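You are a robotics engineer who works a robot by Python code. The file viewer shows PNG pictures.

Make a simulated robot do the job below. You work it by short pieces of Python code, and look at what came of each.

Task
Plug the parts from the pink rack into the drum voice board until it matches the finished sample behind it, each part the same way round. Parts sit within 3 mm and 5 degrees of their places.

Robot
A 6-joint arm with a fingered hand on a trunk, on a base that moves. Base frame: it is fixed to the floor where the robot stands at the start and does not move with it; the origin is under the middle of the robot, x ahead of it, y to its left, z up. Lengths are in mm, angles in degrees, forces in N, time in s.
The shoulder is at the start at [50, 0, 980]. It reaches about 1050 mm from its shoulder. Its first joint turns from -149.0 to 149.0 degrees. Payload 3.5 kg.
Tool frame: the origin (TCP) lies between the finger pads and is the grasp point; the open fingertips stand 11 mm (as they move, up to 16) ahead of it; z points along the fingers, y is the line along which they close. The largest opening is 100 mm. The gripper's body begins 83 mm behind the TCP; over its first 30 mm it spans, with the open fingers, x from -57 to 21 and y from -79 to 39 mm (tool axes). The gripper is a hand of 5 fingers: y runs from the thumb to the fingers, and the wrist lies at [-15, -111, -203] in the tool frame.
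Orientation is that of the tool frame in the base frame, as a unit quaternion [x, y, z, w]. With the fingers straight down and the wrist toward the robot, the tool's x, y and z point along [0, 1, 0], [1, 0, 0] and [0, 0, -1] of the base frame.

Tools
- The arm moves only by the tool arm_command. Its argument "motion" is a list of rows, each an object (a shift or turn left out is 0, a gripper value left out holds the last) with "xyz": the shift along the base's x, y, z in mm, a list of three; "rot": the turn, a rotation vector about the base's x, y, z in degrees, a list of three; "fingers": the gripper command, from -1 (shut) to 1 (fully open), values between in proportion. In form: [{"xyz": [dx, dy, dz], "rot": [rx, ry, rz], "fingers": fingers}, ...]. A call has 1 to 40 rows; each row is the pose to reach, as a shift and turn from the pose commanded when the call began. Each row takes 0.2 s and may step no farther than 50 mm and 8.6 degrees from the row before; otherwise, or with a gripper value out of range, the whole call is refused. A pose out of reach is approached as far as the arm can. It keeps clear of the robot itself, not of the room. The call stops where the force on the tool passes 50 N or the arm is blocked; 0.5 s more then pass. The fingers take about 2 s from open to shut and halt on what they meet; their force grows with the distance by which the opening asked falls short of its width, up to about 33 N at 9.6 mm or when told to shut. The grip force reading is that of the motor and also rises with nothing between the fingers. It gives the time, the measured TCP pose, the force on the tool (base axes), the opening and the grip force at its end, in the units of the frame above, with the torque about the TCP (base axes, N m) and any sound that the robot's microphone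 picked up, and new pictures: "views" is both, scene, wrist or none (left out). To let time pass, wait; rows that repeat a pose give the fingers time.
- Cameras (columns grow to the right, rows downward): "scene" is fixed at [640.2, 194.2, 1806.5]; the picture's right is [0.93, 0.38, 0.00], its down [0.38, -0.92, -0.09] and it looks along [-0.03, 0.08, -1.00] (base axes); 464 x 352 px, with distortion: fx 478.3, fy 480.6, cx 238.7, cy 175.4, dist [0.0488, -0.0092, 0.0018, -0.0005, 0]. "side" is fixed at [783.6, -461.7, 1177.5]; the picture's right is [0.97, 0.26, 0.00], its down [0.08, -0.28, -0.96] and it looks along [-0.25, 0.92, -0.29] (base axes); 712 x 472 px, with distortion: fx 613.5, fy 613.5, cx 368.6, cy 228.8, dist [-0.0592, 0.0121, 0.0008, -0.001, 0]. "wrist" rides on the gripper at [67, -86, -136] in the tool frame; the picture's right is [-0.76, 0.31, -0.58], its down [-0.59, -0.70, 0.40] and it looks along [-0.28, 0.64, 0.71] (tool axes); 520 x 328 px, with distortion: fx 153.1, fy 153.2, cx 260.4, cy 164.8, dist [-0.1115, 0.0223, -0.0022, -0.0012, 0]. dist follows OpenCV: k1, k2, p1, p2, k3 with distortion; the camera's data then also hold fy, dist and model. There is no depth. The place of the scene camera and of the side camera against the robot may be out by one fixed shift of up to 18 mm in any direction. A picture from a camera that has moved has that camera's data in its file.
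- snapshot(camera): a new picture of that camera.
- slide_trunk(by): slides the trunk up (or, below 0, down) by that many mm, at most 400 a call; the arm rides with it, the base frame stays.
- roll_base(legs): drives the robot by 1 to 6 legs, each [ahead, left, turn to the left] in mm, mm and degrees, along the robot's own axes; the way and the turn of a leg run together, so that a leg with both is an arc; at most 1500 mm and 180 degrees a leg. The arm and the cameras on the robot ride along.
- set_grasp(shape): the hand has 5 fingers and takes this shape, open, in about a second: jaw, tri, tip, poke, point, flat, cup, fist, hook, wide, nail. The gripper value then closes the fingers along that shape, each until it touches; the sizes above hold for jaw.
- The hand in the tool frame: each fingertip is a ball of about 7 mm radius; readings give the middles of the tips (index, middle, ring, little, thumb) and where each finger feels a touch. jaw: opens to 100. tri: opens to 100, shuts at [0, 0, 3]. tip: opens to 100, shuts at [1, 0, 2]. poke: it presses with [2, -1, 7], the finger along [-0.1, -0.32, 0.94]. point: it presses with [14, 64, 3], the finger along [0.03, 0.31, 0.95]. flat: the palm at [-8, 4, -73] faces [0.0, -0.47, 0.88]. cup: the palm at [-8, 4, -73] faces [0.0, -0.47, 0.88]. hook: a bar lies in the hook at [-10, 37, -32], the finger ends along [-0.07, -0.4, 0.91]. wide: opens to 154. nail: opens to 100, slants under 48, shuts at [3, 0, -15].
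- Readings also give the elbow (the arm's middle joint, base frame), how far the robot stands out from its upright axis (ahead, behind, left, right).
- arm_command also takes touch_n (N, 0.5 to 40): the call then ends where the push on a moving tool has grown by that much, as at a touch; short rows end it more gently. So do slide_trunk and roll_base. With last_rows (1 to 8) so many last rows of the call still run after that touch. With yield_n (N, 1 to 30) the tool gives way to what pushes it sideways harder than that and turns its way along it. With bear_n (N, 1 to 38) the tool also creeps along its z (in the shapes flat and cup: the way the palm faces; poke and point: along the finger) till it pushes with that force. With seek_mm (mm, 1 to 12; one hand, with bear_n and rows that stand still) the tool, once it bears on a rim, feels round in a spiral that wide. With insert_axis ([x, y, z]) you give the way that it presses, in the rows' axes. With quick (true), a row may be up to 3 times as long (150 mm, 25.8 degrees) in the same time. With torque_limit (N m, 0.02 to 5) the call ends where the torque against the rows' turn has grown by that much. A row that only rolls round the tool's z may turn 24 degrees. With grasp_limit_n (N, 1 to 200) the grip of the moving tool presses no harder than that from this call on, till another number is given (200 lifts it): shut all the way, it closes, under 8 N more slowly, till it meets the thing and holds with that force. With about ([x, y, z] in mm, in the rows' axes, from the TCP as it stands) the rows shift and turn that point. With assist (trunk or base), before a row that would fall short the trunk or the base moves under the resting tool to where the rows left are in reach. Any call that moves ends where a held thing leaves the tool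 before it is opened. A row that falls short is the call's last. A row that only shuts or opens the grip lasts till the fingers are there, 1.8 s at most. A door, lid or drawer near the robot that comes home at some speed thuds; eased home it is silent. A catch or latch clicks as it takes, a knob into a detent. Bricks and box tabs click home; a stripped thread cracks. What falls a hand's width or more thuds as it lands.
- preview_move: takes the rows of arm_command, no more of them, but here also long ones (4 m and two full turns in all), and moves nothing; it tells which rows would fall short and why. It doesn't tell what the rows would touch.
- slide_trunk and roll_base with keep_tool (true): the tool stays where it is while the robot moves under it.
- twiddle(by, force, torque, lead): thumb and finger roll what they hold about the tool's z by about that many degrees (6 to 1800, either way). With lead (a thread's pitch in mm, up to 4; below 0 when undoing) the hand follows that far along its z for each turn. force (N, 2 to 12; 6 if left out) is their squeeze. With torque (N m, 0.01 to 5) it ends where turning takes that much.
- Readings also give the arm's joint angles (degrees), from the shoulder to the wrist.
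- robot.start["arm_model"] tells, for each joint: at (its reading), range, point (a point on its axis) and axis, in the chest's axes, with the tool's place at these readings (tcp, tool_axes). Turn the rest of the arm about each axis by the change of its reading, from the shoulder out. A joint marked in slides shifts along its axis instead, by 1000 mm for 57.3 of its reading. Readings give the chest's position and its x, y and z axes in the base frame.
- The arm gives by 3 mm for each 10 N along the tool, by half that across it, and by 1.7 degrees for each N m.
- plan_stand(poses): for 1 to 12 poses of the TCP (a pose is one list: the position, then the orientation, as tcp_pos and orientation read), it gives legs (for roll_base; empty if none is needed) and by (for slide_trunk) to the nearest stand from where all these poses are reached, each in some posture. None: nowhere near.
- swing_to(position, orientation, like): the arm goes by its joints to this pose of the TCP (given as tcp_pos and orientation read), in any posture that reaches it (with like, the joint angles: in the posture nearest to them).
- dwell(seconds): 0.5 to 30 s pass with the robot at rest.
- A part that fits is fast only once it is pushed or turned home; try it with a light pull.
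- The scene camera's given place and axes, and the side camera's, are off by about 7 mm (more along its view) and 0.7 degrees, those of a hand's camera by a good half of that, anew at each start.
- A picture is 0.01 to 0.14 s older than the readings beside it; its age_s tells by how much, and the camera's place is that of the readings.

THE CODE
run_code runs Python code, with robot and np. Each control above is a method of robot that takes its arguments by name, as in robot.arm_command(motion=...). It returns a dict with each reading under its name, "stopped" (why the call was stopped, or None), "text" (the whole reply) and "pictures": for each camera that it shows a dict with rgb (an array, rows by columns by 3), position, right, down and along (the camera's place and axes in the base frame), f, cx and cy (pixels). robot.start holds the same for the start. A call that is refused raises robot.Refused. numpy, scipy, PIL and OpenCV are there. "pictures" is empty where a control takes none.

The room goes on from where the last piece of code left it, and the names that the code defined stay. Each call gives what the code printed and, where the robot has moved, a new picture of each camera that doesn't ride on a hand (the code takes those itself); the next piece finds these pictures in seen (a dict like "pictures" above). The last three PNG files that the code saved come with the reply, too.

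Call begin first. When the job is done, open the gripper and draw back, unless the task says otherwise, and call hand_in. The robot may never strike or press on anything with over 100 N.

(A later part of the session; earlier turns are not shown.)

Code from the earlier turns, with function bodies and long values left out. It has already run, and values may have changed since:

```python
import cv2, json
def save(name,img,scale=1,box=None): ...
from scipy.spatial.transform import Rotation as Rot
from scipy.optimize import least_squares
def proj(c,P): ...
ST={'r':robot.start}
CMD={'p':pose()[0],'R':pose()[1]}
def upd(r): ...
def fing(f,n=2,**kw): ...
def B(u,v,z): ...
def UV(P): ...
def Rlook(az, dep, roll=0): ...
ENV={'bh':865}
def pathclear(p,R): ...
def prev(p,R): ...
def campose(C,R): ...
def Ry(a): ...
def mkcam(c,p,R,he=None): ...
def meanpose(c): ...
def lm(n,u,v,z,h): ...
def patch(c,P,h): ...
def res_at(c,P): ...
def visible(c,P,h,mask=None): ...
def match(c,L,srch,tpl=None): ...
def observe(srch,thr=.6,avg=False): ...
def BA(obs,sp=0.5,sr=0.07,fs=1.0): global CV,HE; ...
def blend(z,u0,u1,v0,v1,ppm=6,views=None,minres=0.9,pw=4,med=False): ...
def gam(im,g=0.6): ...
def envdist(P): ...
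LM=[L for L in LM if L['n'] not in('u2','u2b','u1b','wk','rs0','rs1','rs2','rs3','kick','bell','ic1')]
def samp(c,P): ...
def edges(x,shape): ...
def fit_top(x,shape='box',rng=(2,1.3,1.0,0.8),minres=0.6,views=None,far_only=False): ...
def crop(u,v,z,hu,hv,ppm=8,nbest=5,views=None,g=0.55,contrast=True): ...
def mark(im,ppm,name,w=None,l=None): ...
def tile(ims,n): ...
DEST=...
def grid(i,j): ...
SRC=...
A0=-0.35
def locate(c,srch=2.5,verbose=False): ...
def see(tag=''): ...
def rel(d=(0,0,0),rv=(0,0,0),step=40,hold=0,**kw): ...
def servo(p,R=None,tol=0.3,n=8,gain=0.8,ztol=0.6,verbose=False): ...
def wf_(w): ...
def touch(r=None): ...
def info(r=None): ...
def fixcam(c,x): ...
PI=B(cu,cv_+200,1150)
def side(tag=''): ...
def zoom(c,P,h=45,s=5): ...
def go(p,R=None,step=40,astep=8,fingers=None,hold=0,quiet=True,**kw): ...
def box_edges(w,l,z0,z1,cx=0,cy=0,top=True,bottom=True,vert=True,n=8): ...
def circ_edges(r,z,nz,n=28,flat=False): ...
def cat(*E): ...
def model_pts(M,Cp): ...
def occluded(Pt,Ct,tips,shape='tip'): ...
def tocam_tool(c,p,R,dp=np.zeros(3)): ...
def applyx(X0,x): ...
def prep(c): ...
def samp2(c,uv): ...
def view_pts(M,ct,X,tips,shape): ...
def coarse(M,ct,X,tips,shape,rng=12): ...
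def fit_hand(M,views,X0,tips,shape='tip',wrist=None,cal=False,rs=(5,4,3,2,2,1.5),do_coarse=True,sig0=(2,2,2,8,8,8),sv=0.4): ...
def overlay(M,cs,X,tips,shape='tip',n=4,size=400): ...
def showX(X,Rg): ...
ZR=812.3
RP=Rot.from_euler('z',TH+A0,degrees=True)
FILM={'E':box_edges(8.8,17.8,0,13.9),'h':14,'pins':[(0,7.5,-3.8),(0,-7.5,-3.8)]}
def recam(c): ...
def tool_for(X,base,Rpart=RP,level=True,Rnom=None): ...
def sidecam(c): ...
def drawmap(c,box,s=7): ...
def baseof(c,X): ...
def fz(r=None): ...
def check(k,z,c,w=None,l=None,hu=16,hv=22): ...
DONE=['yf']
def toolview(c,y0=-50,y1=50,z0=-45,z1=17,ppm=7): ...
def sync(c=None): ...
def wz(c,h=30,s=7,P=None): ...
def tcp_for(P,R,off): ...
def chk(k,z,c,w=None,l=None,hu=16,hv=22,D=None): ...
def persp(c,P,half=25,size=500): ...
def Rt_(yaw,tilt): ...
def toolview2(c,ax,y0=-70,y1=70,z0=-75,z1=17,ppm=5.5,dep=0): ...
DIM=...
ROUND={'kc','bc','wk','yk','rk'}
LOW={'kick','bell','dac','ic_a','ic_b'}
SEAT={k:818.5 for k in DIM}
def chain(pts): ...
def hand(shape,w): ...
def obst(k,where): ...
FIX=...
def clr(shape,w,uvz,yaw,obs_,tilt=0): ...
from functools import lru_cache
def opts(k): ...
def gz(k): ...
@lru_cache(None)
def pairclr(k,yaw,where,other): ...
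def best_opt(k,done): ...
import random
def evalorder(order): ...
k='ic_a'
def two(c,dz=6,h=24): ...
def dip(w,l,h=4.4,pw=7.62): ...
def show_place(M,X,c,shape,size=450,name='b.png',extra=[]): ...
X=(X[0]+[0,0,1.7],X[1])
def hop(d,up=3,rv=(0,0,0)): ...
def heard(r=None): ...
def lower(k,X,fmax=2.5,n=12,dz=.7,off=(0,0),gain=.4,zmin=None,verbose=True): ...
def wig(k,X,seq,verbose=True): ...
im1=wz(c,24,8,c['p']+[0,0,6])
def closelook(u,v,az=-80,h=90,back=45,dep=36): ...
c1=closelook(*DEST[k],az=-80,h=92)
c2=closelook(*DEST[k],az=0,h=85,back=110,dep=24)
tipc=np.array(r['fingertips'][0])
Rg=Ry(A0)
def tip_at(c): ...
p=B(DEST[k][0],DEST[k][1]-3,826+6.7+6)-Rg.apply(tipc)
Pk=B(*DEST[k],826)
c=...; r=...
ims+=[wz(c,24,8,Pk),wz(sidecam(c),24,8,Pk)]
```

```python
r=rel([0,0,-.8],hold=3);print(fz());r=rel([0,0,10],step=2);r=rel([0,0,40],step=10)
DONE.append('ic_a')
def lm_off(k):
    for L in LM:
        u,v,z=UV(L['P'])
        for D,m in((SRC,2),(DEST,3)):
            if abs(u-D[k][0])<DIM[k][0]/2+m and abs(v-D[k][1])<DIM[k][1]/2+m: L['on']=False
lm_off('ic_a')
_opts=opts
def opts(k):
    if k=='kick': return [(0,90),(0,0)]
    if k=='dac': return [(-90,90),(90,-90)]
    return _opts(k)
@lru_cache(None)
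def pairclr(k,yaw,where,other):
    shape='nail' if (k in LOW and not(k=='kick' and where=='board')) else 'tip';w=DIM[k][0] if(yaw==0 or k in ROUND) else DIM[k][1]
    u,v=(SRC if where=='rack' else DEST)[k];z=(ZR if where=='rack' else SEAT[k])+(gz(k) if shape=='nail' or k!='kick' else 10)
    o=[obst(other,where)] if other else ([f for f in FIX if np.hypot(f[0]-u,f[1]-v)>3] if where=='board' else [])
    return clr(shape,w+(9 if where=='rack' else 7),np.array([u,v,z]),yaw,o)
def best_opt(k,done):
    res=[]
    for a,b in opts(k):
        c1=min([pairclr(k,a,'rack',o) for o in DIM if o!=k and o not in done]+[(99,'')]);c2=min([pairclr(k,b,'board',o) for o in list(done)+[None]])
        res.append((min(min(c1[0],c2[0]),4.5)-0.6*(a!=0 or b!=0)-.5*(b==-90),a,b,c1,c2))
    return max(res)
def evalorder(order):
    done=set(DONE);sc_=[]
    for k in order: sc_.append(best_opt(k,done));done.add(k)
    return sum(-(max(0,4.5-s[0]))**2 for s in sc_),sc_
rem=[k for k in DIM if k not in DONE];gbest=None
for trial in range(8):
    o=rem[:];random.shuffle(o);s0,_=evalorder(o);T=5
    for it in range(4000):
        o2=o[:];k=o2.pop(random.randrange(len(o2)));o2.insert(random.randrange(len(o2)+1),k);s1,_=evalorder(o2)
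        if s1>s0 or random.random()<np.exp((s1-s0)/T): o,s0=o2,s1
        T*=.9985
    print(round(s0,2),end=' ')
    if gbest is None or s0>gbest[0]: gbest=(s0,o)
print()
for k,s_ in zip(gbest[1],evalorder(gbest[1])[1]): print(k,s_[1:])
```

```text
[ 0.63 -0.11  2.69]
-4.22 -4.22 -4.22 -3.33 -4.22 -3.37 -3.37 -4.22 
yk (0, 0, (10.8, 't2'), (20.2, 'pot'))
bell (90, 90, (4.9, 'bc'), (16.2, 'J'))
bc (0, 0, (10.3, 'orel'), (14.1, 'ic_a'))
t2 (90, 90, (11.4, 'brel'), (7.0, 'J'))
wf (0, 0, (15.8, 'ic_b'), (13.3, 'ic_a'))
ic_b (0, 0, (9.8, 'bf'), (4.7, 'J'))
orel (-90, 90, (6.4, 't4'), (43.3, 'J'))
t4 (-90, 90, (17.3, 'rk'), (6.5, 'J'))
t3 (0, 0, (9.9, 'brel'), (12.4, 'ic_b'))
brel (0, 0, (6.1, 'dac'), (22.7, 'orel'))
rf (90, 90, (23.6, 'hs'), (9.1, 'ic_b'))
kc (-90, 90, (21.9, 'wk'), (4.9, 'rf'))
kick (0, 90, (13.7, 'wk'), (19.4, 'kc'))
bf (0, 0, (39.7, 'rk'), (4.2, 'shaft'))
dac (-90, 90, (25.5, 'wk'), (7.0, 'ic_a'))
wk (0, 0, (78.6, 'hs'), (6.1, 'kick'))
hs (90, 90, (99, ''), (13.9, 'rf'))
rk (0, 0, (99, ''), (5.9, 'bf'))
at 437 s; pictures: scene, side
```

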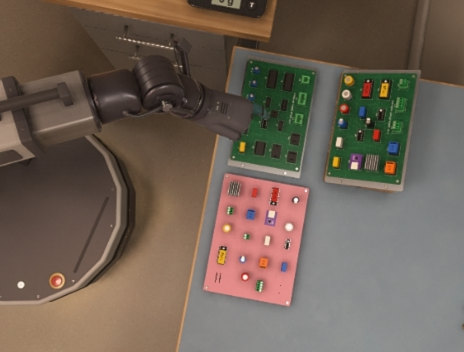

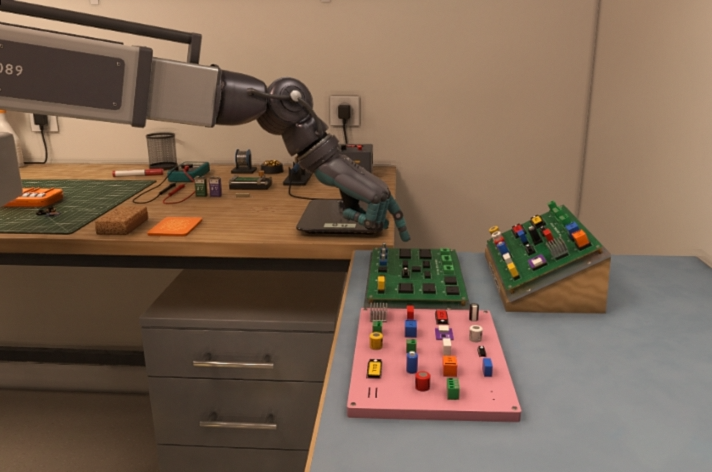

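```python
def table(order):
    done=set(DONE)
    for k in order:
        out=[]
        for a,b in opts(k)[:(3 if k not in('rk','wk','yk') else 2)]:
            c1=min([pairclr(k,a,'rack',o) for o in DIM if o!=k and o not in done]+[(99,'')]);c2=min([pairclr(k,b,'board',o) for o in list(done)+[None]])
            out.append((a,b,c1,c2))
        print(k,out);done.add(k)
table(['wf','bc','bell','ic_b','hs','orel','brel','t4','t3','t2','rf','kc','kick','dac','bf','yk','wk','rk'])
```

```text
wf [(0, 0, (4.3, 't2'), (13.3, 'ic_a')), (90, 90, (-0.3, 'orel'), (-2.2, 'yf')), (-90, -90, (1.2, 'dac'), (4.5, 'yf'))]
bc [(0, 0, (10.3, 'orel'), (14.1, 'ic_a')), (45, 45, (15.6, 'rk'), (10.5, 'wf')), (-45, -45, (6.2, 'rk'), (10.3, 'pot'))]
bell [(0, 0, (13.0, 'rk'), (1.9, 'J')), (90, 90, (-3.1, 'yk'), (16.2, 'J'))]
ic_b [(0, 0, (9.8, 'bf'), (4.7, 'J')), (90, 90, (-9.5, 'bf'), (2.9, 'bell')), (-90, -90, (-9.3, 'wk'), (-4.0, 'bell'))]
hs [(0, 0, (8.2, 'rf'), (25.4, 'yf')), (90, 90, (-0.5, 't3'), (29.3, 'ic_a')), (-90, -90, (5.5, 't3'), (27.7, 'ic_a'))]
orel [(-90, 90, (6.4, 't4'), (14.9, 'hs')), (90, -90, (-0.6, 't4'), (15.7, 'hs'))]
brel [(0, 0, (2.1, 't3'), (10.7, 'hs')), (90, 90, (3.4, 't2'), (-5.6, 'orel'))]
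t4 [(-90, 90, (17.3, 'rk'), (6.5, 'J'))]
t3 [(0, 0, (24.2, 'yk'), (12.4, 'ic_b')), (90, 90, (-6.1, 'yk'), (0.9, 'brel'))]
t2 [(0, 0, (2.8, 'yk'), (3.8, 'bell')), (90, 90, (26.8, 'yk'), (0.5, 't4'))]
rf [(0, 0, (12.1, 'kick'), (6.1, 'ic_a')), (90, 90, (24.5, 'dac'), (3.5, 'hs')), (-90, -90, (25.3, 'dac'), (6.2, 'ic_b'))]
kc [(-90, 90, (21.9, 'wk'), (4.9, 'rf')), (90, -90, (14.1, 'wk'), (5.1, 'rf'))]
kick [(0, 90, (13.7, 'wk'), (19.4, 'kc')), (0, 0, (13.7, 'wk'), (1.1, 'bell'))]
dac [(-90, 90, (25.5, 'wk'), (3.2, 'hs')), (90, -90, (8.9, 'wk'), (-3.9, 'ic_a'))]
bf [(0, 0, (39.7, 'rk'), (4.2, 'shaft')), (90, 90, (40.5, 'wk'), (3.1, 'kc')), (-90, -90, (31.7, 'wk'), (2.2, 'kc'))]
yk [(0, 0, (55.0, 'rk'), (6.0, 'kick')), (0, 90, (55.0, 'rk'), (-2.1, 'shaft'))]
wk [(0, 0, (94.1, 'rk'), (6.1, 'kick')), (0, 90, (94.1, 'rk'), (-4.4, 'yk'))]
rk [(0, 0, (99, ''), (5.9, 'bf')), (0, 90, (99, ''), (-8.4, 'bc'))]
at 437 s; pictures: none, as the robot has not moved
```

```python
def shape(sh):
    if ST['r']['shape']!=sh: upd(robot.set_grasp(shape=sh));sync()
def servo(p,R=None,tol=0.5,n=6,gain=0.6,ztol=1.0,verbose=False):
    p=np.array(p,float)
    for i in range(n):
        c=see();e=p-c['p'];er=np.zeros(3) if R is None else (R*c['R'].inv()).as_rotvec(degrees=True)
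        if np.hypot(*e[:2])<tol and abs(e[2])<ztol and np.abs(er).max()<0.5: break
        if i<n-1: rel(e*(0.9 if np.linalg.norm(e)>1.6 else gain),er*0.8*(np.abs(er)>0.25),hold=2,step=5)
    return c
def travel(p,R,zs,step=30):
    # up to a safe height, across (turning), then down to p
    if CMD['p'][2]<zs-1: go(np.r_[CMD['p'][:2],zs],step=15)
    q=np.r_[p[:2],max(zs,p[2])];t=prev(q,R);assert t.startswith('every'),t
    go(q,R,step=step,astep=7,hold=2);sync(see())
    if np.linalg.norm(p-CMD['p'])>.5: go(p,R,step=8,hold=2)
H={}
def pick(k,yaw=0,zb=13.6,off=(1.2,1.3),force=12,margin=8,w=None,P=None,lift=30):
    w=(DIM[k][0] if (yaw==0 or k in ROUND) else DIM[k][1]) if w is None else w
    R=Ry(A0+yaw);P=B(*SRC[k],ZR) if P is None else P;p=tcp_for(P,R,[*off,zb])
    if CMD['p'][2]<875: go(np.r_[CMD['p'][:2],880],step=15)
    shape('tip');fing(wf_(w+margin),n=2)
    travel(p+[0,0,DIM[k][2]+4],R,880)
    c=servo(p+[0,0,DIM[k][2]+4],R,tol=.7,n=3)
    r=go(CMD['p']+[0,0,-(DIM[k][2]+3)],step=1.5,touch_n=4)
    if r['stopped']: info();raise Exception('touched on the way down')
    c=servo(p,R,tol=.5,ztol=.6);print('at',UV(c['p']-p),c['nobs'])
    r=fing(-1,n=3,grasp_limit_n=force);info();c=see()
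    X=(c['R'].inv().apply(P-c['p']),c['R'].inv()*RP);H.update(k=k,X0=X,X=X,cg=c,yaw=yaw)
    r=rel([0,0,6],step=1.2,hold=2);print('lift F',fz());r=rel([0,0,lift],step=5,hold=1);info()
    lm_off(k)
def inspect(M,yaws=(0,-45,-90,-20),save_='a.png',**kw):
    go(np.r_[CMD['p'][:2],max(CMD['p'][2],900)],step=20);go(B(690,-100,1000),Ry(A0),step=35,astep=7)
    vs=[]
    for a in yaws:
        go(PI,Ry(A0+a),step=35,astep=7,hold=2);vs.append(side())
    H['vs']=vs;H['tips']=ST['r']['fingertips'];return refit(M,save_,**kw)
def refit(M,save_='a.png',X0=None,**kw):
    vs=H['vs'];X,x,cs,sd=fit_hand(M,vs,H['X0'] if X0 is None else X0,H['tips'],ST['r']['shape'],wrist=None,**kw)
    Rg=Ry(A0+H['yaw']);showX(H['X0'],Rg);showX(X,Rg);print('sd',sd,'view shifts',np.abs(x[6:-3]).max())
    w=vs[0]['w'];save(save_,overlay(M,cs+[tocam_tool(w,w['p'],w['R'])],X,H['tips'],ST['r']['shape'],n=len(cs)+1,size=330))
    H['X']=(X[0]-[0,0,.5],X[1]);return X
pick('wf');X=inspect(FILM)
```

```text
at [-0.07  0.19  0.12] 17
t 454.1 p [736.77  40.82 825.1 ] F [ 0.12  0.08 -0.6 ] w 7.9 gf 12.0 tips [0.7, 10.0, 2.4] [0.2, -8.5, 1.8] ['mean force: [0.32, -0.07, 0.1]', 'touch: [[0.5, 4.5, 2.2], -, -, -, [-0.1, -3.4, 1.7]]'] 
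lift F [-0.18 -0.08  0.1 ]
t 457.3 p [737.45  40.68 861.5 ] F [-0.04 -0.2   0.4 ] w 7.9 gf 12.5 tips [0.7, 10.0, 2.4] [0.2, -8.5, 1.8] ['touch: [[0.1, 5.2, 2.6], -, -, -, [-0.4, -3.9, 1.7]]'] 
base in tool [ 0.9   1.39 13.64] tilt (u,v,z as held upright) [-0.19  0.01  0.02]
base in tool [ 0.4   0.33 14.11] tilt (u,v,z as held upright) [-2.51 -2.33  2.71]
sd [0.33 0.29 0.21 0.49 0.38 0.6 ] view shifts 0.4850184419728062
at 469 s; pictures: scene, side, a.png
```

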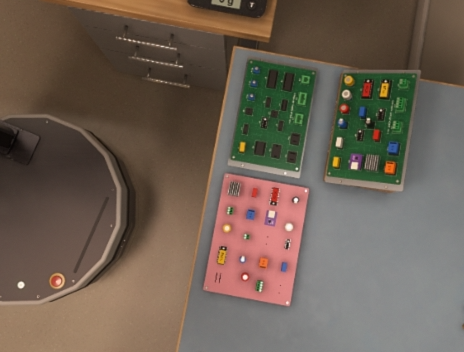

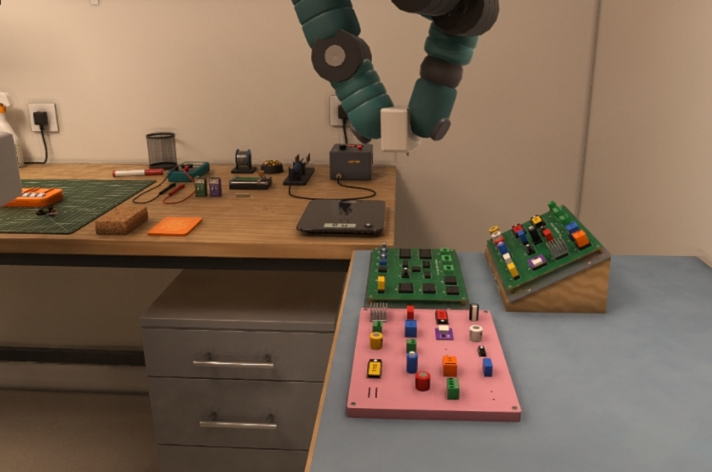

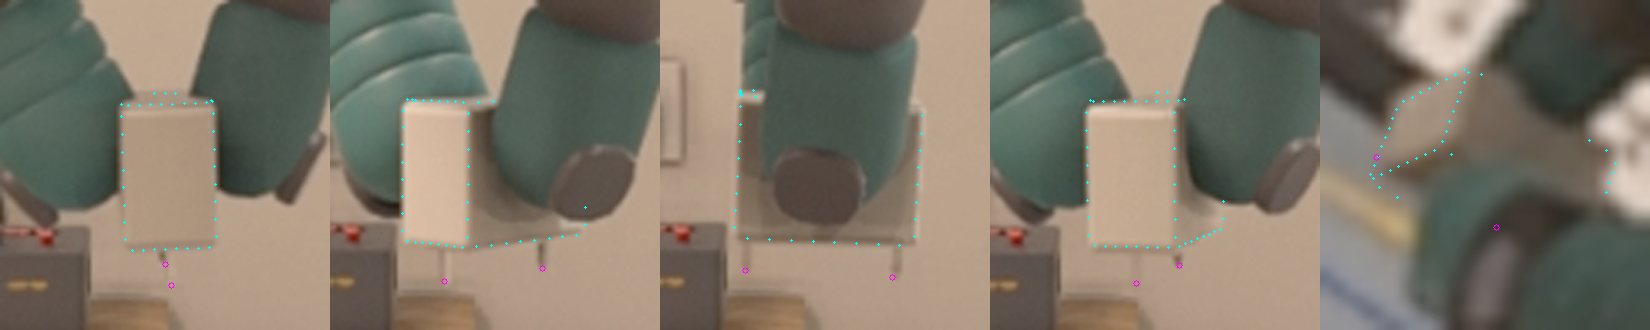

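```python
RP180=Rot.from_euler('z',180,degrees=True)*RP
def hover(k,flip=False,h=None,zs=900):
    X=H['X'];h=(6.3 if h is None else h)
    p,R=tool_for(X,B(*DEST[k],SEAT[k]+h),RP180 if flip else RP)
    if CMD['p'][2]>1050: go(B(690,-50,1000),Ry(A0),step=35,astep=7)
    travel(p+[0,0,22],R,zs);go(p+[0,0,3],R,step=5,hold=1)
    c=servo(p+[0,0,3],R,tol=.6,n=4);go(CMD['p']-[0,0,3],hold=1);c=servo(p,R,tol=.45,n=6,gain=.5)
    print('hover',baseof(c,X)-[*DEST[k],SEAT[k]],c['nobs'],'F',fz());H['R']=R;return c
def seat(k,fmax=6,block=1.6,offs=((0,0),),n=14):
    X=H['X']
    for off in offs:
        c,why=lower(k,X,fmax=2.0,off=off,n=n);hgt=baseof(c,X)[2]-SEAT[k]
        if why=='force' and hgt<block:
            for i in range(6):
                r=rel([0,0,-.7],hold=3);c=see();print('   push',baseof(c,X)-[*DEST[k],SEAT[k]],fz())
                if heard(): why='snap';break
                if fz()[2]>fmax: break
        if why=='snap':
            for i in range(3):
                if fz()[2]>3.5: break
                r=rel([0,0,-.7],hold=3)
            c=see();print('seated',baseof(c,X)-[*DEST[k],SEAT[k]],fz());return c,True
        print('not seated:',why,round(hgt,2),off)
        if why!='force' or hgt<block: return c,False
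        if off is not offs[-1]: rel([0,0,2.5],hold=2)
    return c,False
def release(k,w,up=32):
    if fz()[2]>2: rel([0,0,min(fz()[2]*.25,1.5)],hold=1)
    fing(wf_(w),n=3);r=rel([0,0,up],step=3,touch_n=5);info();DONE.append(k) if k not in DONE else None
k='wf';c=hover(k);c,ok=seat(k)
if ok: release(k,16)
else: show_place(FILM,H['X'],c,'tip')
```

```text
hover [ 0.11 -0.12  6.4 ] 27 F [-0.3  -0.52 -0.01]
   [-0.28 -0.02  5.02] F [-0.13 -0.36 -0.18] w 5.2
   [-0.31 -0.04  5.09] F [ 0.11 -0.28  0.06] w 5.2
   [0.38 0.19 3.95] F [-0.21  0.42 -0.35] w 5.2
   [ 0.12 -0.81  3.8 ] F [ 0.16  0.21 -0.23] w 5.2
   [ 0.12 -0.06  3.06] F [-0.47 -0.02  0.18] w 5.0
   [-0.31 -0.15  2.11] F [-0.26 -0.26  1.07] w 5.0
   [-0.28 -0.15  2.09] F [-0.31 -0.58  0.49] w 5.0
   [0.16 0.06 1.05] F [-1.41 -0.32  0.23] w 1.3
   [-0.2  -0.07  0.22] F [-0.32 -0.38  1.1 ] w 1.3
   [-0.2  -0.03  0.17] F [ 0.25 -0.41  0.93] w 1.3
   >> heard: snap
   [-0.04 -0.25 -0.24] F [ 0.61 -1.24  3.16] w 1.7
seated [-0.12 -0.35 -0.41] [ 1.24 -0.91  4.5 ]
t 498.6 p [656.77 256.19 864.2 ] F [ 0.15 -0.24 -0.3 ] w 21.2 gf 0.1 tips [1.4, 14.1, 3.1] [0.1, -16.0, 3.3] []
at 499 s; pictures: scene, side
```

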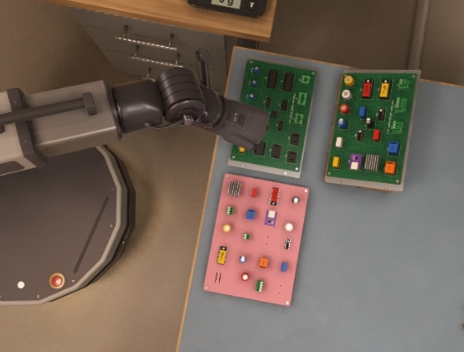

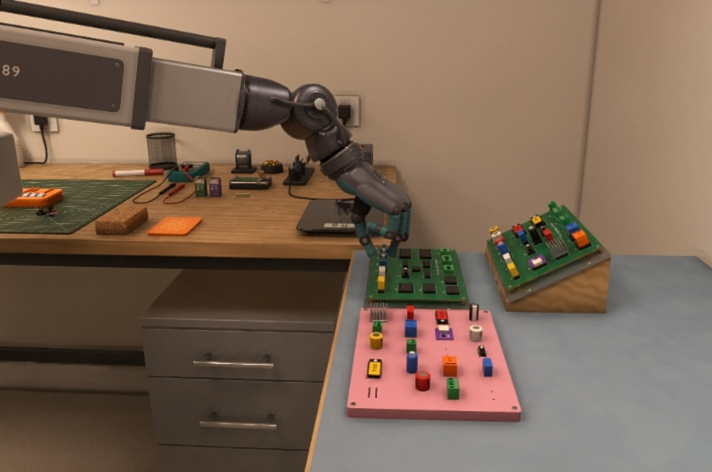

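```python
def cylm(r,h,pins=None,extra=None):
    E=cat(circ_edges(r,0,-1),circ_edges(r,h,1))
    if extra is not None: E=cat(E,extra)
    M={'E':E,'cyl':[(r,0,h)],'h':h,'view':19}
    if pins: M['pins']=pins
    return M
CAP=cylm(6.25,21.2,[(0,2.5,-3.8),(0,-2.5,-3.8)])
k='bc';pick(k,zb=14.2,off=(0.6,0.6));X=inspect(CAP,sig0=(2,2,2,8,8,.01))
save('b.png',tile([gam(zoom(c,c['p']+c['R'].apply(X[0]),22,8),.8) for c in H['vs']],4))
```

```text
at [-0.29 -0.2  -0.58] 13
t 512.0 p [696.36  -3.64 826.1 ] F [-1.43  0.    0.3 ] w 15.6 gf 12.3 tips [0.9, 13.6, 2.5] [0.3, -9.1, 2.6] ['mean force: [-0.38, -0.19, 0.29]', 'touch: [[1.6, 8.5, 3.4], -, -, -, [1.3, -2.6, 2.7]]'] 
lift F [-0.23 -0.09 -0.05]
t 515.2 p [696.12  -3.79 861.6 ] F [-0.36  0.69  0.  ] w 15.2 gf 12.4 tips [1.6, 14.2, 2.7] [0.5, -7.9, 2.0] ['touch: [[1.2, 10.4, 2.9], -, -, -, [0.8, -2.7, 2.0]]'] 
base in tool [ 0.83  1.22 13.74] tilt (u,v,z as held upright) [ 0.11  0.   -0.18]
base in tool [ 1.43  1.61 14.79] tilt (u,v,z as held upright) [-5.22  3.77 -0.19]
sd [0.31 0.28 0.21 0.44 0.47 0.01] view shifts 0.5161439368806847
at 527 s; pictures: scene, side, a.png, b.png
```

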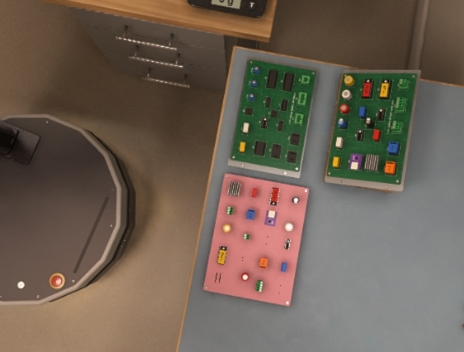

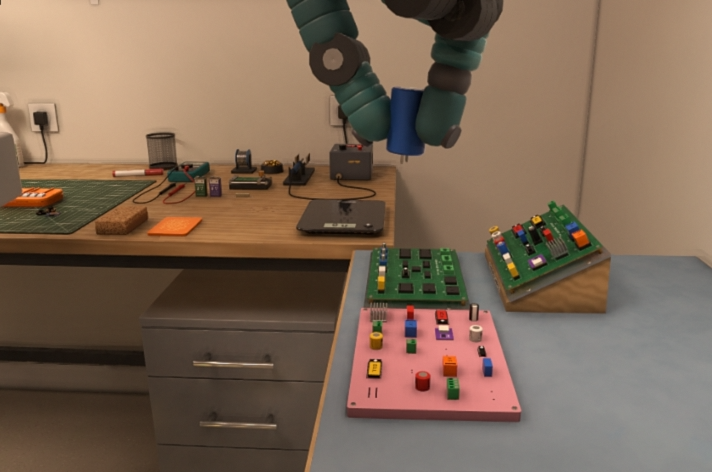

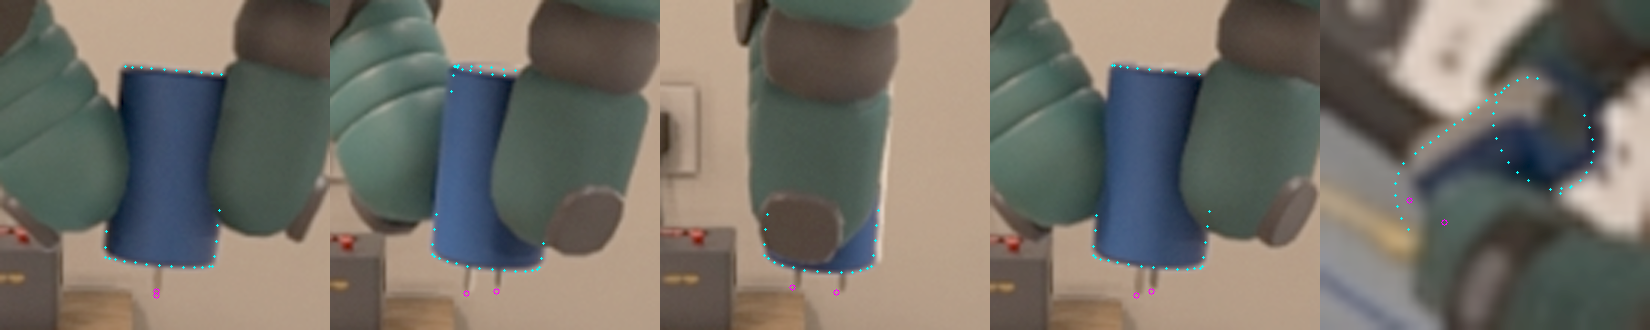

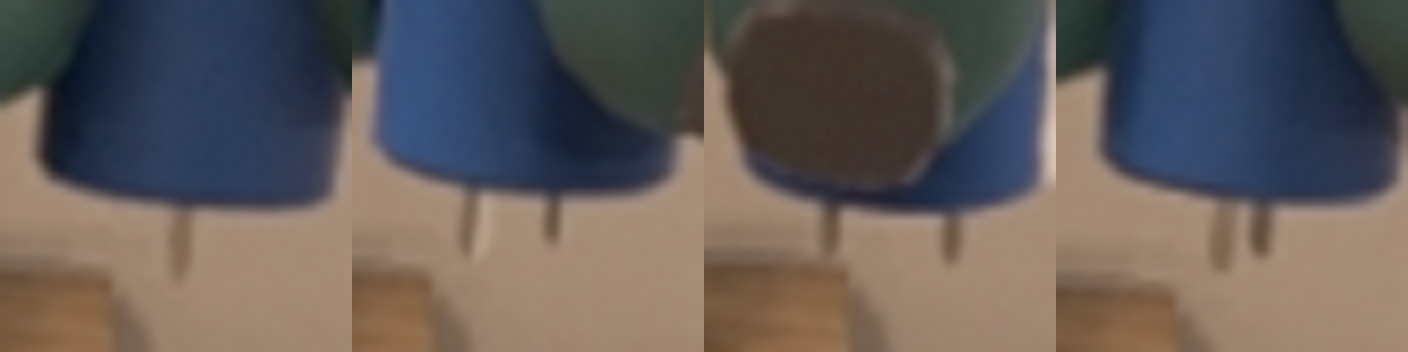

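```python
X=H['X'];H['X']=(X[0]+[.3,.1,0],Rot.from_rotvec([0,1.,0],degrees=True)*X[1]);showX(H['X'],Ry(A0))
c=hover(k);c,ok=seat(k)
if ok: release(k,20,38)
else: show_place(CAP,H['X'],c,'tip')
```

```text
base in tool [ 1.73  1.71 14.29] tilt (u,v,z as held upright) [-4.22  3.77 -0.15]
hover [ 0.33 -0.16  6.07] 11 F [0.06 0.12 0.27]
   [-0.11 -0.23  5.85] F [ 0.08  0.03 -0.05] w 15.2
   [-0.59 -0.1   4.6 ] F [-0.18 -0.33  0.04] w 15.2
   [0.08 0.11 4.31] F [-0.38  0.16 -0.04] w 15.2
   [-0.36  0.07  3.01] F [ 0.1   0.56 -0.16] w 15.2
   [-0.34  0.03  3.04] F [ 0.18 -0.23 -0.17] w 15.2
   [-0.12  0.26  2.62] F [-0.08 -0.    0.26] w 15.2
   [0.44 0.45 2.51] F [-0.26 -0.13 -0.04] w 15.2
   [0.1  0.56 2.08] F [0.32 0.1  2.35] w 15.3
not seated: force 2.08 (0, 0)
at 548 s; pictures: scene, side, b.png
```

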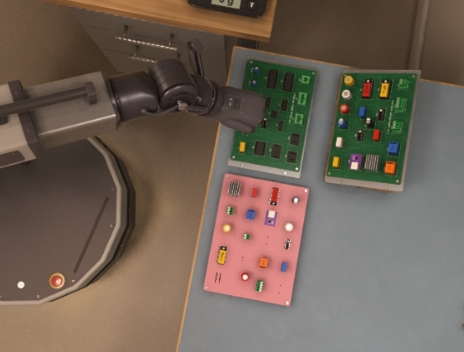

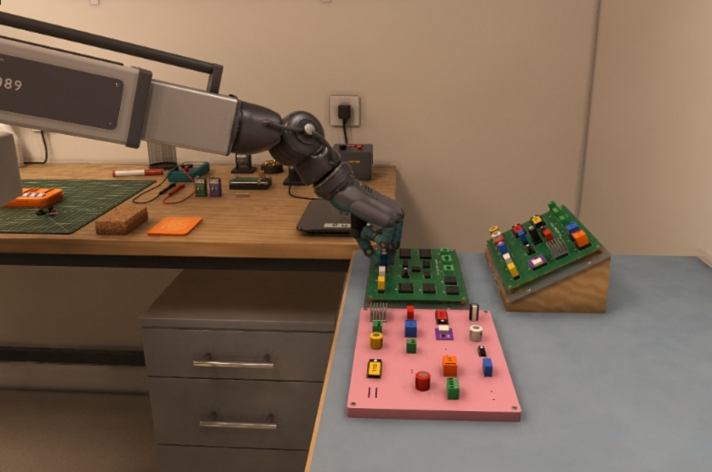

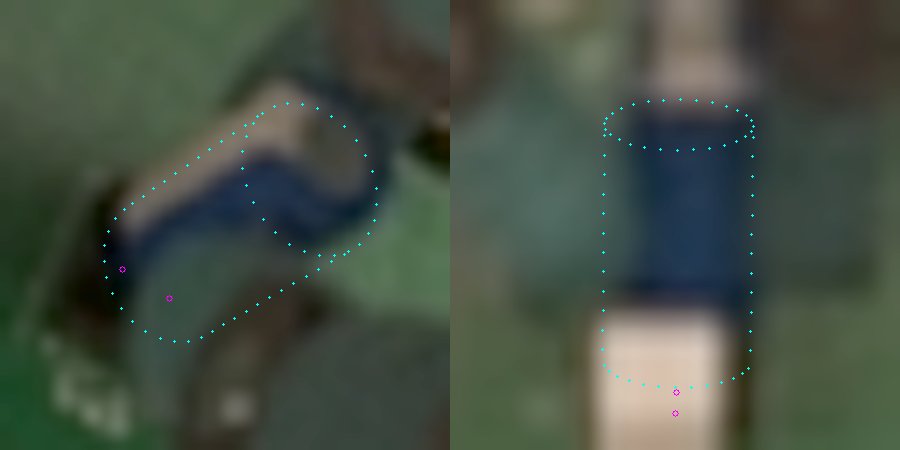

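```python
c,why=wig(k,H['X'],[(0,-.6),(0,-1.2),(-.7,-.7),(-.9,0),(0,0),(.7,0),(.7,-.7),(0,-.5)]);info()
```

```text
[ 0.  -0.6  0. ] [ 0.47 -0.72  1.82] F [0.01 0.9  3.14] 15.4
[ 0.  -1.2  0. ] [ 0.17 -1.58  1.92] F [-0.14  0.92  3.1 ] 15.4
[-0.7 -0.7  0. ] [-0.31 -0.49  1.88] F [1.05 0.4  2.9 ] 15.3
[-0.9  0.   0. ] [-1.03 -0.42  0.67] F [-0.45 -0.32  0.58] 15.3
[0. 0. 0.] [-0.27 -0.32  0.99] F [-2.67 -0.52  1.  ] 15.4
[0.7 0.  0. ] [-0.23 -0.28  0.92] F [-2.93 -0.15  0.72] 15.4
[ 0.7 -0.7  0. ] [ 0.14 -1.    1.81] F [-2.33  0.    0.28] 15.4
[ 0.  -0.5  0. ] [ 0.17 -1.06  1.8 ] F [-2.35  0.24  0.59] 15.4
t 555.1 p [655.29 291.91 832.5 ] F [-2.54 -0.37  0.6 ] w 15.4 gf 11.9 tips [1.1, 12.3, 2.9] [1.3, -6.6, 2.1] ['mean force: [-2.35, -0.26, 0.59]', 'touch: [[0.6, 10.1, 2.3], -, -, -, [2.0, -2.3, 2.9]]']
at 555 s; pictures: scene, side
```

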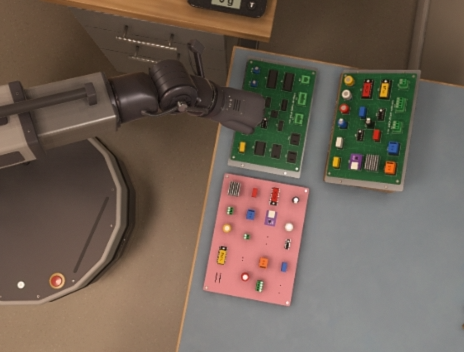

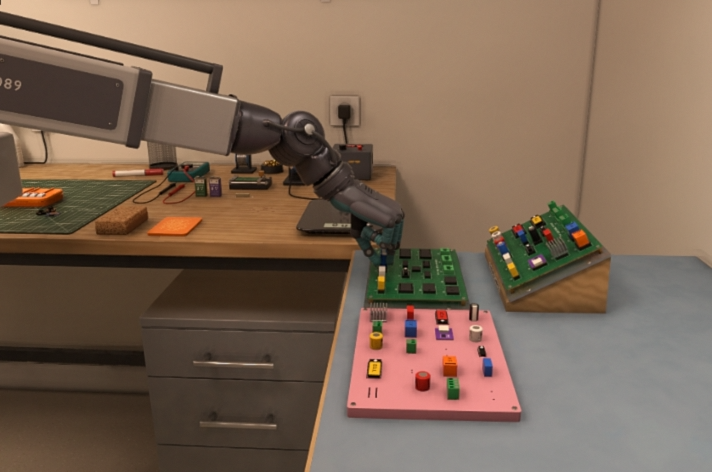

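```python
rel(B(-1.2,0,0),hold=3);print(fz())
c,ok=seat(k,offs=((-1.0,-.5),))
if ok: release(k,20,38)
else: show_place(CAP,H['X'],c,'tip')
```

```text
[-0.95  0.05  1.03]
   [-1.46 -0.7   0.47] F [-0.77 -0.02  0.37] w 7.6
   [-1.13 -0.48 -0.67] F [-1.52 -0.21  0.8 ] w 8.2
   [-0.9  -0.68 -0.55] F [-1.73 -1.49  0.74] w 5.3
   >> heard: snap
   [-1.23 -1.01 -1.27] F [-1.27 -3.94  2.19] w 5.4
seated [-1.69 -0.9  -1.7 ] [-2.77 -4.61  4.2 ]
t 567.5 p [654.18 292.46 869.1 ] F [0.25 0.66 0.9 ] w 20.4 gf 0.0 tips [-0.4, 16.7, 3.2] [0.4, -18.3, 3.2] []
at 568 s; pictures: scene, side
```

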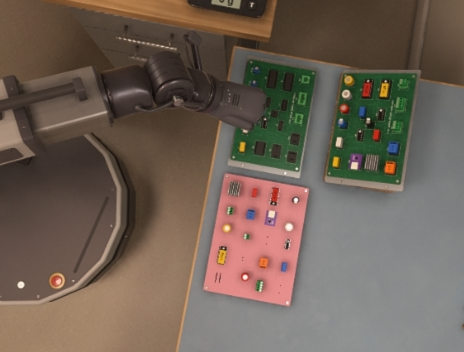

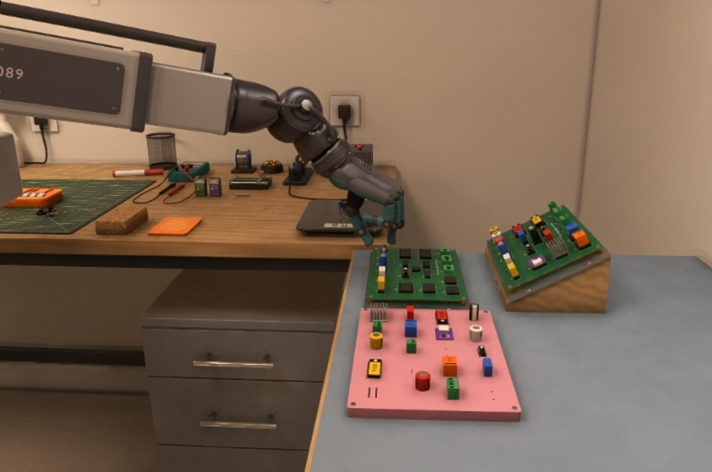

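```python
def seat(k,fmax=6,rad=(0.8,1.5,2.2),nmax=70,verbose=True,fpress=2.0,stop_h=None):
    X=H['X'];D=np.array([*DEST[k],SEAT[k]]);off=np.zeros(2);c=see();pat=[]
    for r_ in rad:
        n=max(6,int(2*np.pi*r_/.75));pat+=[r_*np.array([np.cos(a),np.sin(a)]) for a in np.pi+np.linspace(0,2*np.pi,n,endpoint=False)]
    ip=0;hblock=None;F=np.zeros(3);log=[];inside=False
    for i in range(nmax):
        b=baseof(c,X)-D
        if inside: d=np.r_[np.clip(F[:2]*.22,-.6,.6)*(np.abs(F[:2])>.8),-.7 if F[2]<fmax else 0]
        elif hblock is None: d=np.r_[(off-b[:2])*.4,-.7]
        else:
            if ip>=len(pat): break
            off=pat[ip];ip+=1;d=np.r_[np.clip((off-b[:2])*.7,-.9,.9),np.clip((F[2]-fpress)*.25,-.5,.4)]
        r=rel(B(*d),hold=3);c=see();b=baseof(c,X)-D;F=fz();log.append('%s %s F %s'%('in' if inside else 'go' if hblock is None else 'seek',b,F))
        if r['stopped']: print('\n'.join(log));return c,False
        if heard():
            for j in range(3):
                if fz()[2]>3.2: break
                r=rel([0,0,-.7],hold=3)
            c=see()
            if verbose: print('\n'.join(log[-3:]))
            print('steps',i+1,'blocked at',hblock,'seated',baseof(c,X)-D,fz());return c,True
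        if not inside:
            if hblock is None:
                if F[2]>1.6 and b[2]>0.9: hblock=b[2]
                elif b[2]<0.9: inside=True
            elif b[2]<hblock-1.1 and F[2]<1.6: inside=True
        elif F[2]>fmax or b[2]<-4: break
        if inside and stop_h is not None and b[2]<stop_h: break
    print('\n'.join(log[-14:]));print('NOT seated; blocked at',hblock,'inside',inside);return c,False
go(B(680,200,885),Ry(A0),hold=2);c=see()
save('c.png',np.hstack([chk('wf',832.5,c,9,18,D=DEST),chk('bc',839.7,c,12.5,12.5,D=DEST),chk('ic_a',822.9,c,6.4,19.4,D=DEST)]))
def pick_low(k,yaw=0,w=None,P=None,off=(1.5,0),force=5,margin=9):
    w=(DIM[k][0] if yaw==0 else DIM[k][1]) if w is None else w
    R=Ry(A0+yaw);P=B(*SRC[k],ZR) if P is None else P;p=tcp_for(P,R,[*off,-6])
    if CMD['p'][2]<875: go(np.r_[CMD['p'][:2],880],step=15)
    shape('nail');fing(wf_(w+margin),n=3)
    travel(p+[0,0,30],R,880);r=go(p+[0,0,8],R,step=2,touch_n=4)
    if r['stopped']: info();raise Exception('touched on the way down')
    c=servo(p+[0,0,7],R,tol=.6);print('at',UV(c['p']-p),c['nobs'])
    go(CMD['p']-[0,0,4.5],step=1.5,hold=2)
    for i in range(10):
        r=rel([0,0,-.7],hold=3)
        if fz()[2]>2.5: break
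    c=see();print('down',UV(c['p']-p));info();H['ims']=two(c)
    r=fing(-1,n=3,grasp_limit_n=force,bear_n=3);info();c=see();sync(c);print('shut',UV(c['p']-p));H['ims']+=two(c)
    H.update(k=k,yaw=yaw,P=P,cs=[c])
    for i in range(4):
        r=rel([0,0,1.6],hold=3);c=see();print('up',UV(c['p']-p),fz(),r['gripper_width'],r.get('touch'));H['cs'].append(c)
        if r['stopped']: break
    H['ims']+=two(c);H['cg']=c;lm_off(k)
    save('a.png',tile(H['ims'][0::2]+H['ims'][1::2],3))
k='bell';pick_low(k)
```

```text
at [ 0.12 -0.23  7.73] 10
down [ 0.02 -1.34  0.11]
t 586.2 p [655.35  -6.85 806.  ] F [ 0.29 -0.06  6.  ] w 25.0 gf 0.0 tips [3.1, 19.7, -13.9] [2.3, -20.6, -14.2] ['mean force: [0.63, -0.95, 4.52]', 'touch: [[6.1, 18.7, -7.0], -, -, -, -]'] 
t 588.2 p [654.46  -6.24 805.6 ] F [-2.45 -0.9   3.6 ] w 8.6 gf 4.8 tips [3.5, 11.3, -14.8] [3.5, -13.3, -16.3] ['mean force: [-2.01, -0.53, 3.88]', 'touch: [[3.4, 7.3, -9.6], -, -, -, [0.9, -7.1, -9.1]]'] 
shut [-0.35 -1.35  0.01]
up [-0.16 -1.38  0.43] [-1.9   0.14  1.11] 7.8 [[2.1, 8.9, -8.7], None, None, None, [1.5, -7.3, -7.9]]
up [-0.03 -1.48  1.29] [-2.7  -0.04 -0.52] 7.8 [[-0.3, 9.1, -8.1], None, None, None, [1.5, -6.6, -9.2]]
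up [ 0.03 -0.91  2.47] [-2.47 -0.71 -0.33] 7.8 [[-1.8, 9.6, -9.1], None, None, None, [1.3, -6.8, -7.8]]
up [-0.33 -0.95  4.6 ] [-0.55  0.22 -0.16] 7.9 [[-0.4, 8.9, -7.4], None, None, None, [1.4, -7.0, -8.6]]
at 592 s; pictures: scene, side, c.png, a.png
```

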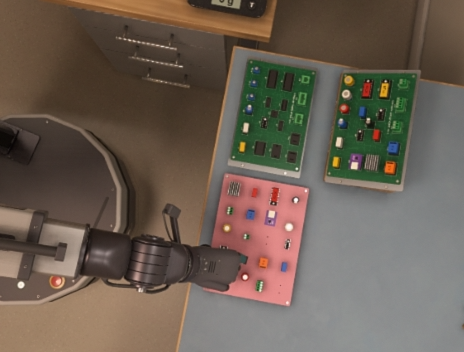

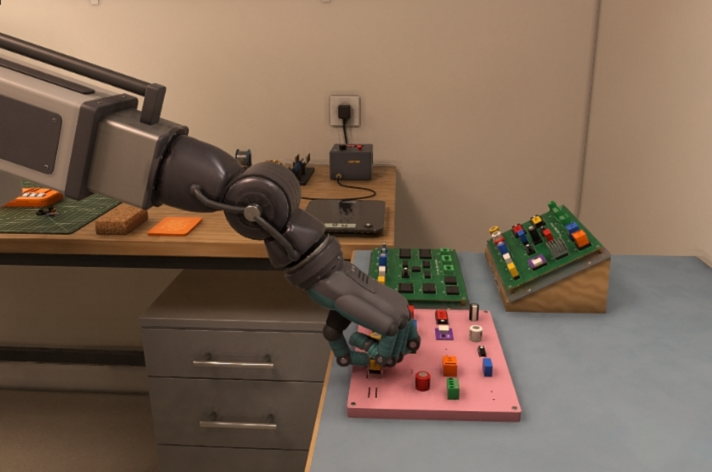

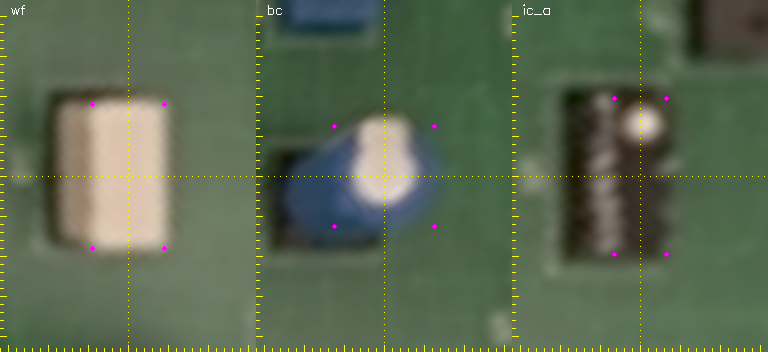

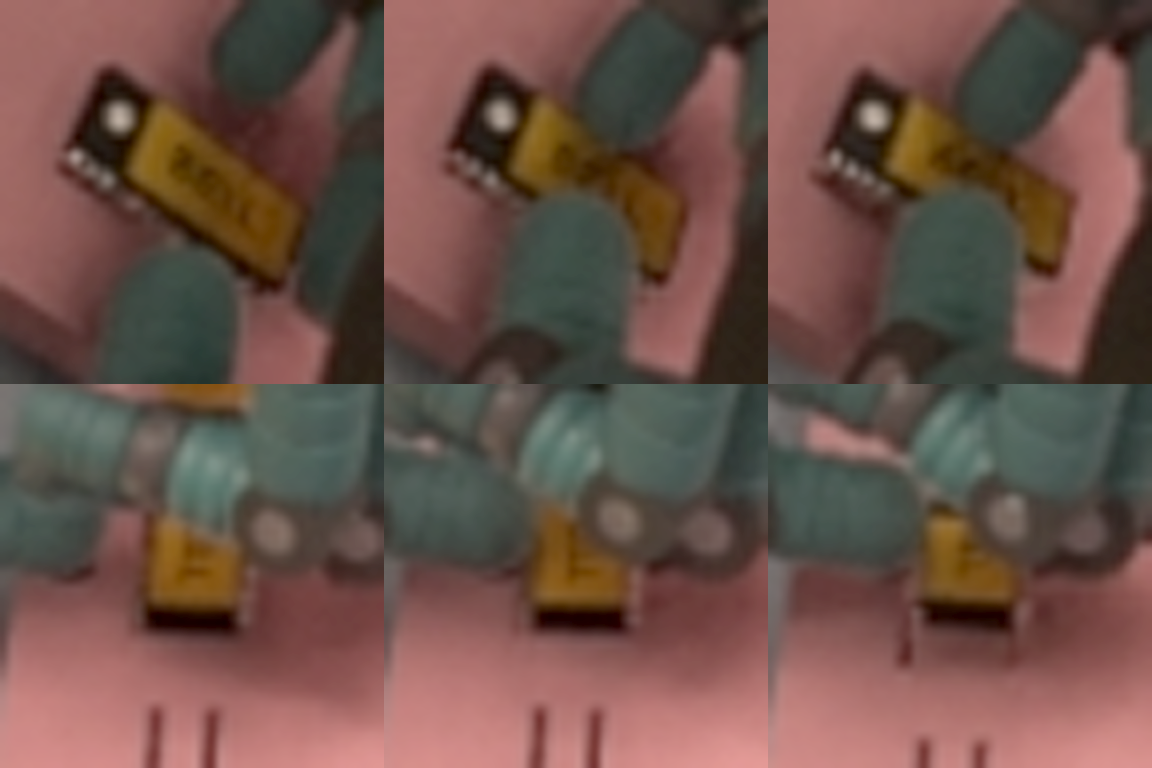

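```python
def shiftE(E,d): return (E[0]+d,)+tuple(E[1:])
def flat_rect(w,l,z,cx=0,cy=0,n=10):
    P,T,N1,N2=box_edges(w,l,0,z,cx,cy,bottom=False,vert=False,n=n);return P,T,N2,N2
ROM={'E':cat(flat_rect(12.6,27.15,4.6,0,-3.4,12),shiftE(circ_edges(2.0,4.6,1,12,True),[0,14.05,0]),box_edges(13.8,36.2,0.8,4.4,bottom=False,n=10)),'h':4.4,'pins':[(a*7.62,b*16.5,-3.8) for a in(-1,1) for b in(-1,1)],'view':24}
def fit_wrist(M,c,X0,shape_='nail',sig0=(1.5,1,.7,4,4,4),rs=(2,1.5,1.2,1,1),tips=None):
    prep(c);ct=tocam_tool(c,c['p'],c['R']);x=np.zeros(6);tips=c['tips'] if tips is None else tips
    for r in rs:
        X=applyx(X0,x);P,uv,n,sil=view_pts(M,ct,X,tips,shape_);ss=np.arange(-r-.6,r+.61,.1);tt=np.c_[n[:,1],-n[:,0]]
        pr=sum(samp2(ct,uv[:,None]+n[:,None]*ss[None,:,None]+tt[:,None]*k_*.5) for k_ in(-1,0,1))/3
        g=np.linalg.norm(pr[:,12:]-pr[:,:-12],axis=-1);s2=ss[6:-6];j=(g*np.exp(-.5*(s2/(1.2*r))**2)).argmax(1);gm=g[np.arange(len(j)),j]
        ok=(j>0)&(j<len(s2)-1)&(gm>4);w=(np.minimum(gm/20,1)/.3)[ok];q=(uv+n*s2[j][:,None])[ok];P=P[ok];n=n[ok]
        def f(y):
            t,R=applyx(X0,y);e=((proj(ct,R.apply(P)+t)-q)*n).sum(1)*w;return np.r_[e*(1+e**2)**-.4,y/sig0]
        sol=least_squares(f,x,method='lm');x=sol.x
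    return applyx(X0,x),np.sqrt(np.diag(np.linalg.inv(sol.jac.T@sol.jac))),ct
c0=H['cs'][0];X0=(c0['R'].inv().apply(H['P']-c0['p']),c0['R'].inv()*RP);Rg=Ry(A0);showX(X0,Rg)
ims=[]
for c in H['cs']:
    X,sd,ct=fit_wrist(ROM,c,X0);showX(X,Rg);print('   world base',baseof(c,X)-[*SRC[k],ZR],sd)
rel([0,0,2],hold=1);rel([0,0,28],step=4)
H['X']=X;p,Rt=tool_for(X,B(*DEST[k],SEAT[k]+8))
go(np.r_[p[:2],CMD['p'][2]],Rt,step=12,hold=2);c=see();sync(c);info()
X2,sd,ct2=fit_wrist(ROM,c,X);showX(X2,Rg)
save('a.png',overlay(ROM,[ct],X,c['tips'],'nail',n=1,size=500));show_place(ROM,X2,c,'nail',500)
```

```text
base in tool [ 2.85  0.35 -6.  ] tilt (u,v,z as held upright) [0.09 0.22 0.16]
base in tool [ 2.34  0.26 -5.92] tilt (u,v,z as held upright) [-4.71  2.48 -3.8 ]
   world base [-0.09 -0.51 -0.07] [0.27 0.37 0.47 1.27 0.64 0.44]
base in tool [ 2.67  1.36 -5.55] tilt (u,v,z as held upright) [-1.95  1.7   3.04]
   world base [ 1.2  -0.22 -0.02] [0.31 0.37 0.51 1.25 0.64 0.4 ]
base in tool [ 2.92  1.14 -5.49] tilt (u,v,z as held upright) [-2.98  3.09  3.3 ]
   world base [ 1.11 -0.06  0.78] [0.31 0.36 0.51 1.12 0.63 0.42]
base in tool [ 2.87  0.97 -5.5 ] tilt (u,v,z as held upright) [-4.94  4.24  3.18]
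   world base [1.01 0.46 1.97] [0.31 0.36 0.5  1.14 0.64 0.44]
base in tool [ 2.49  0.65 -5.7 ] tilt (u,v,z as held upright) [-11.57   6.9   -2.27]
   world base [0.33 0.06 4.29] [0.24 0.33 0.44 1.06 0.67 0.46]
t 601.1 p [727.84 371.48 840.  ] F [ 0.23 -0.36  0.6 ] w 7.8 gf 5.0 tips [3.5, 11.3, -14.8] [4.1, -12.9, -14.4] ['mean force: [0.07, 0.29, -0.29]', 'touch: [[0.0, 8.7, -9.2], -, -, -, [1.0, -6.5, -7.6]]'] 
base in tool [ 2.36  0.71 -5.02] tilt (u,v,z as held upright) [-14.19   0.95  -3.19]
at 601 s; pictures: scene, side, a.png, b.png
```

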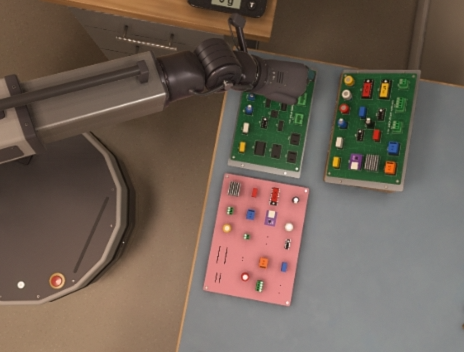

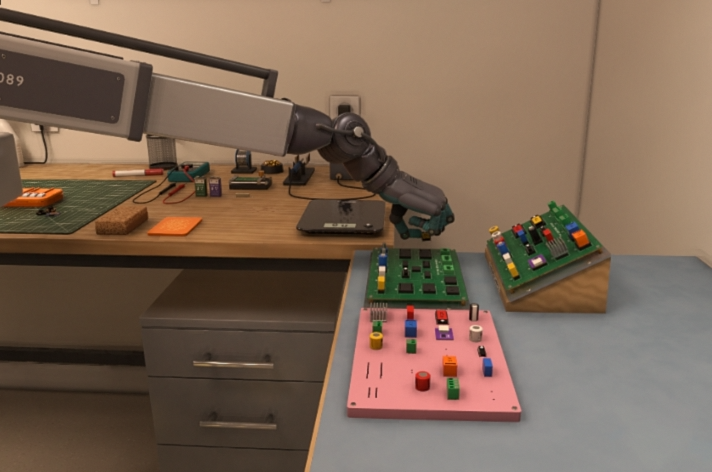

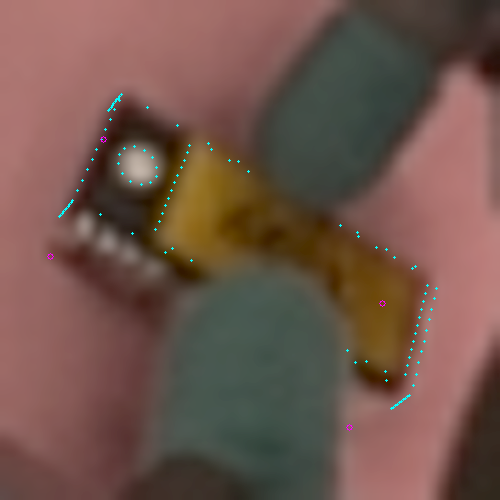

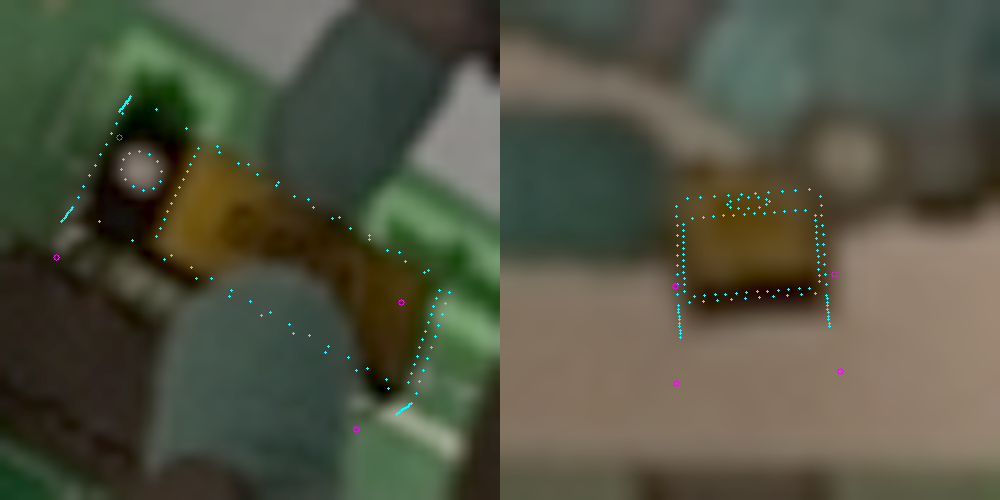

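```python
def inspect(M,yaws=(0,-45,-90,-20),save_='a.png',dz=None,**kw):
    dz=(-8 if ST['r']['shape']=='nail' else 0) if dz is None else dz
    go(np.r_[CMD['p'][:2],max(CMD['p'][2],890)],step=15);go(B(690,-100,1000),Ry(A0),step=30,astep=7)
    vs=[]
    for a in yaws:
        go(PI+[0,0,dz],Ry(A0+a),step=30,astep=7,hold=2);vs.append(side())
    H['vs']=vs;H['tips']=ST['r']['fingertips'];return refit(M,save_,**kw)
H['X0']=X0
ROMS={'E':box_edges(13.8,35.6,0.8,4.4,n=10),'h':4.4,'pins':ROM['pins'],'view':23}
X=inspect(ROMS);info()
save('b.png',tile([gam(zoom(c,c['p']+c['R'].apply(X[0]),70,4),.7)[120:440] for c in H['vs']],2))
```

```text
base in tool [ 2.85  0.35 -6.  ] tilt (u,v,z as held upright) [0.09 0.22 0.16]
base in tool [ 2.73 -0.94 -5.94] tilt (u,v,z as held upright) [1.9  1.45 1.55]
sd [0.31 0.28 0.21 0.46 0.15 0.28] view shifts 0.7974485856848295
t 616.4 p [ 674.62 -406.55 1144.2 ] F [-0.08  0.12  0.4 ] w 7.6 gf 4.6 tips [4.0, 10.6, -16.2] [3.8, -12.9, -16.0] ['mean force: [-0.08, -0.12, 0.04]', 'touch: [[0.4, 8.8, -9.1], -, -, -, [-1.2, -6.9, -6.9]]']
at 616 s; pictures: scene, side, a.png, b.png
```

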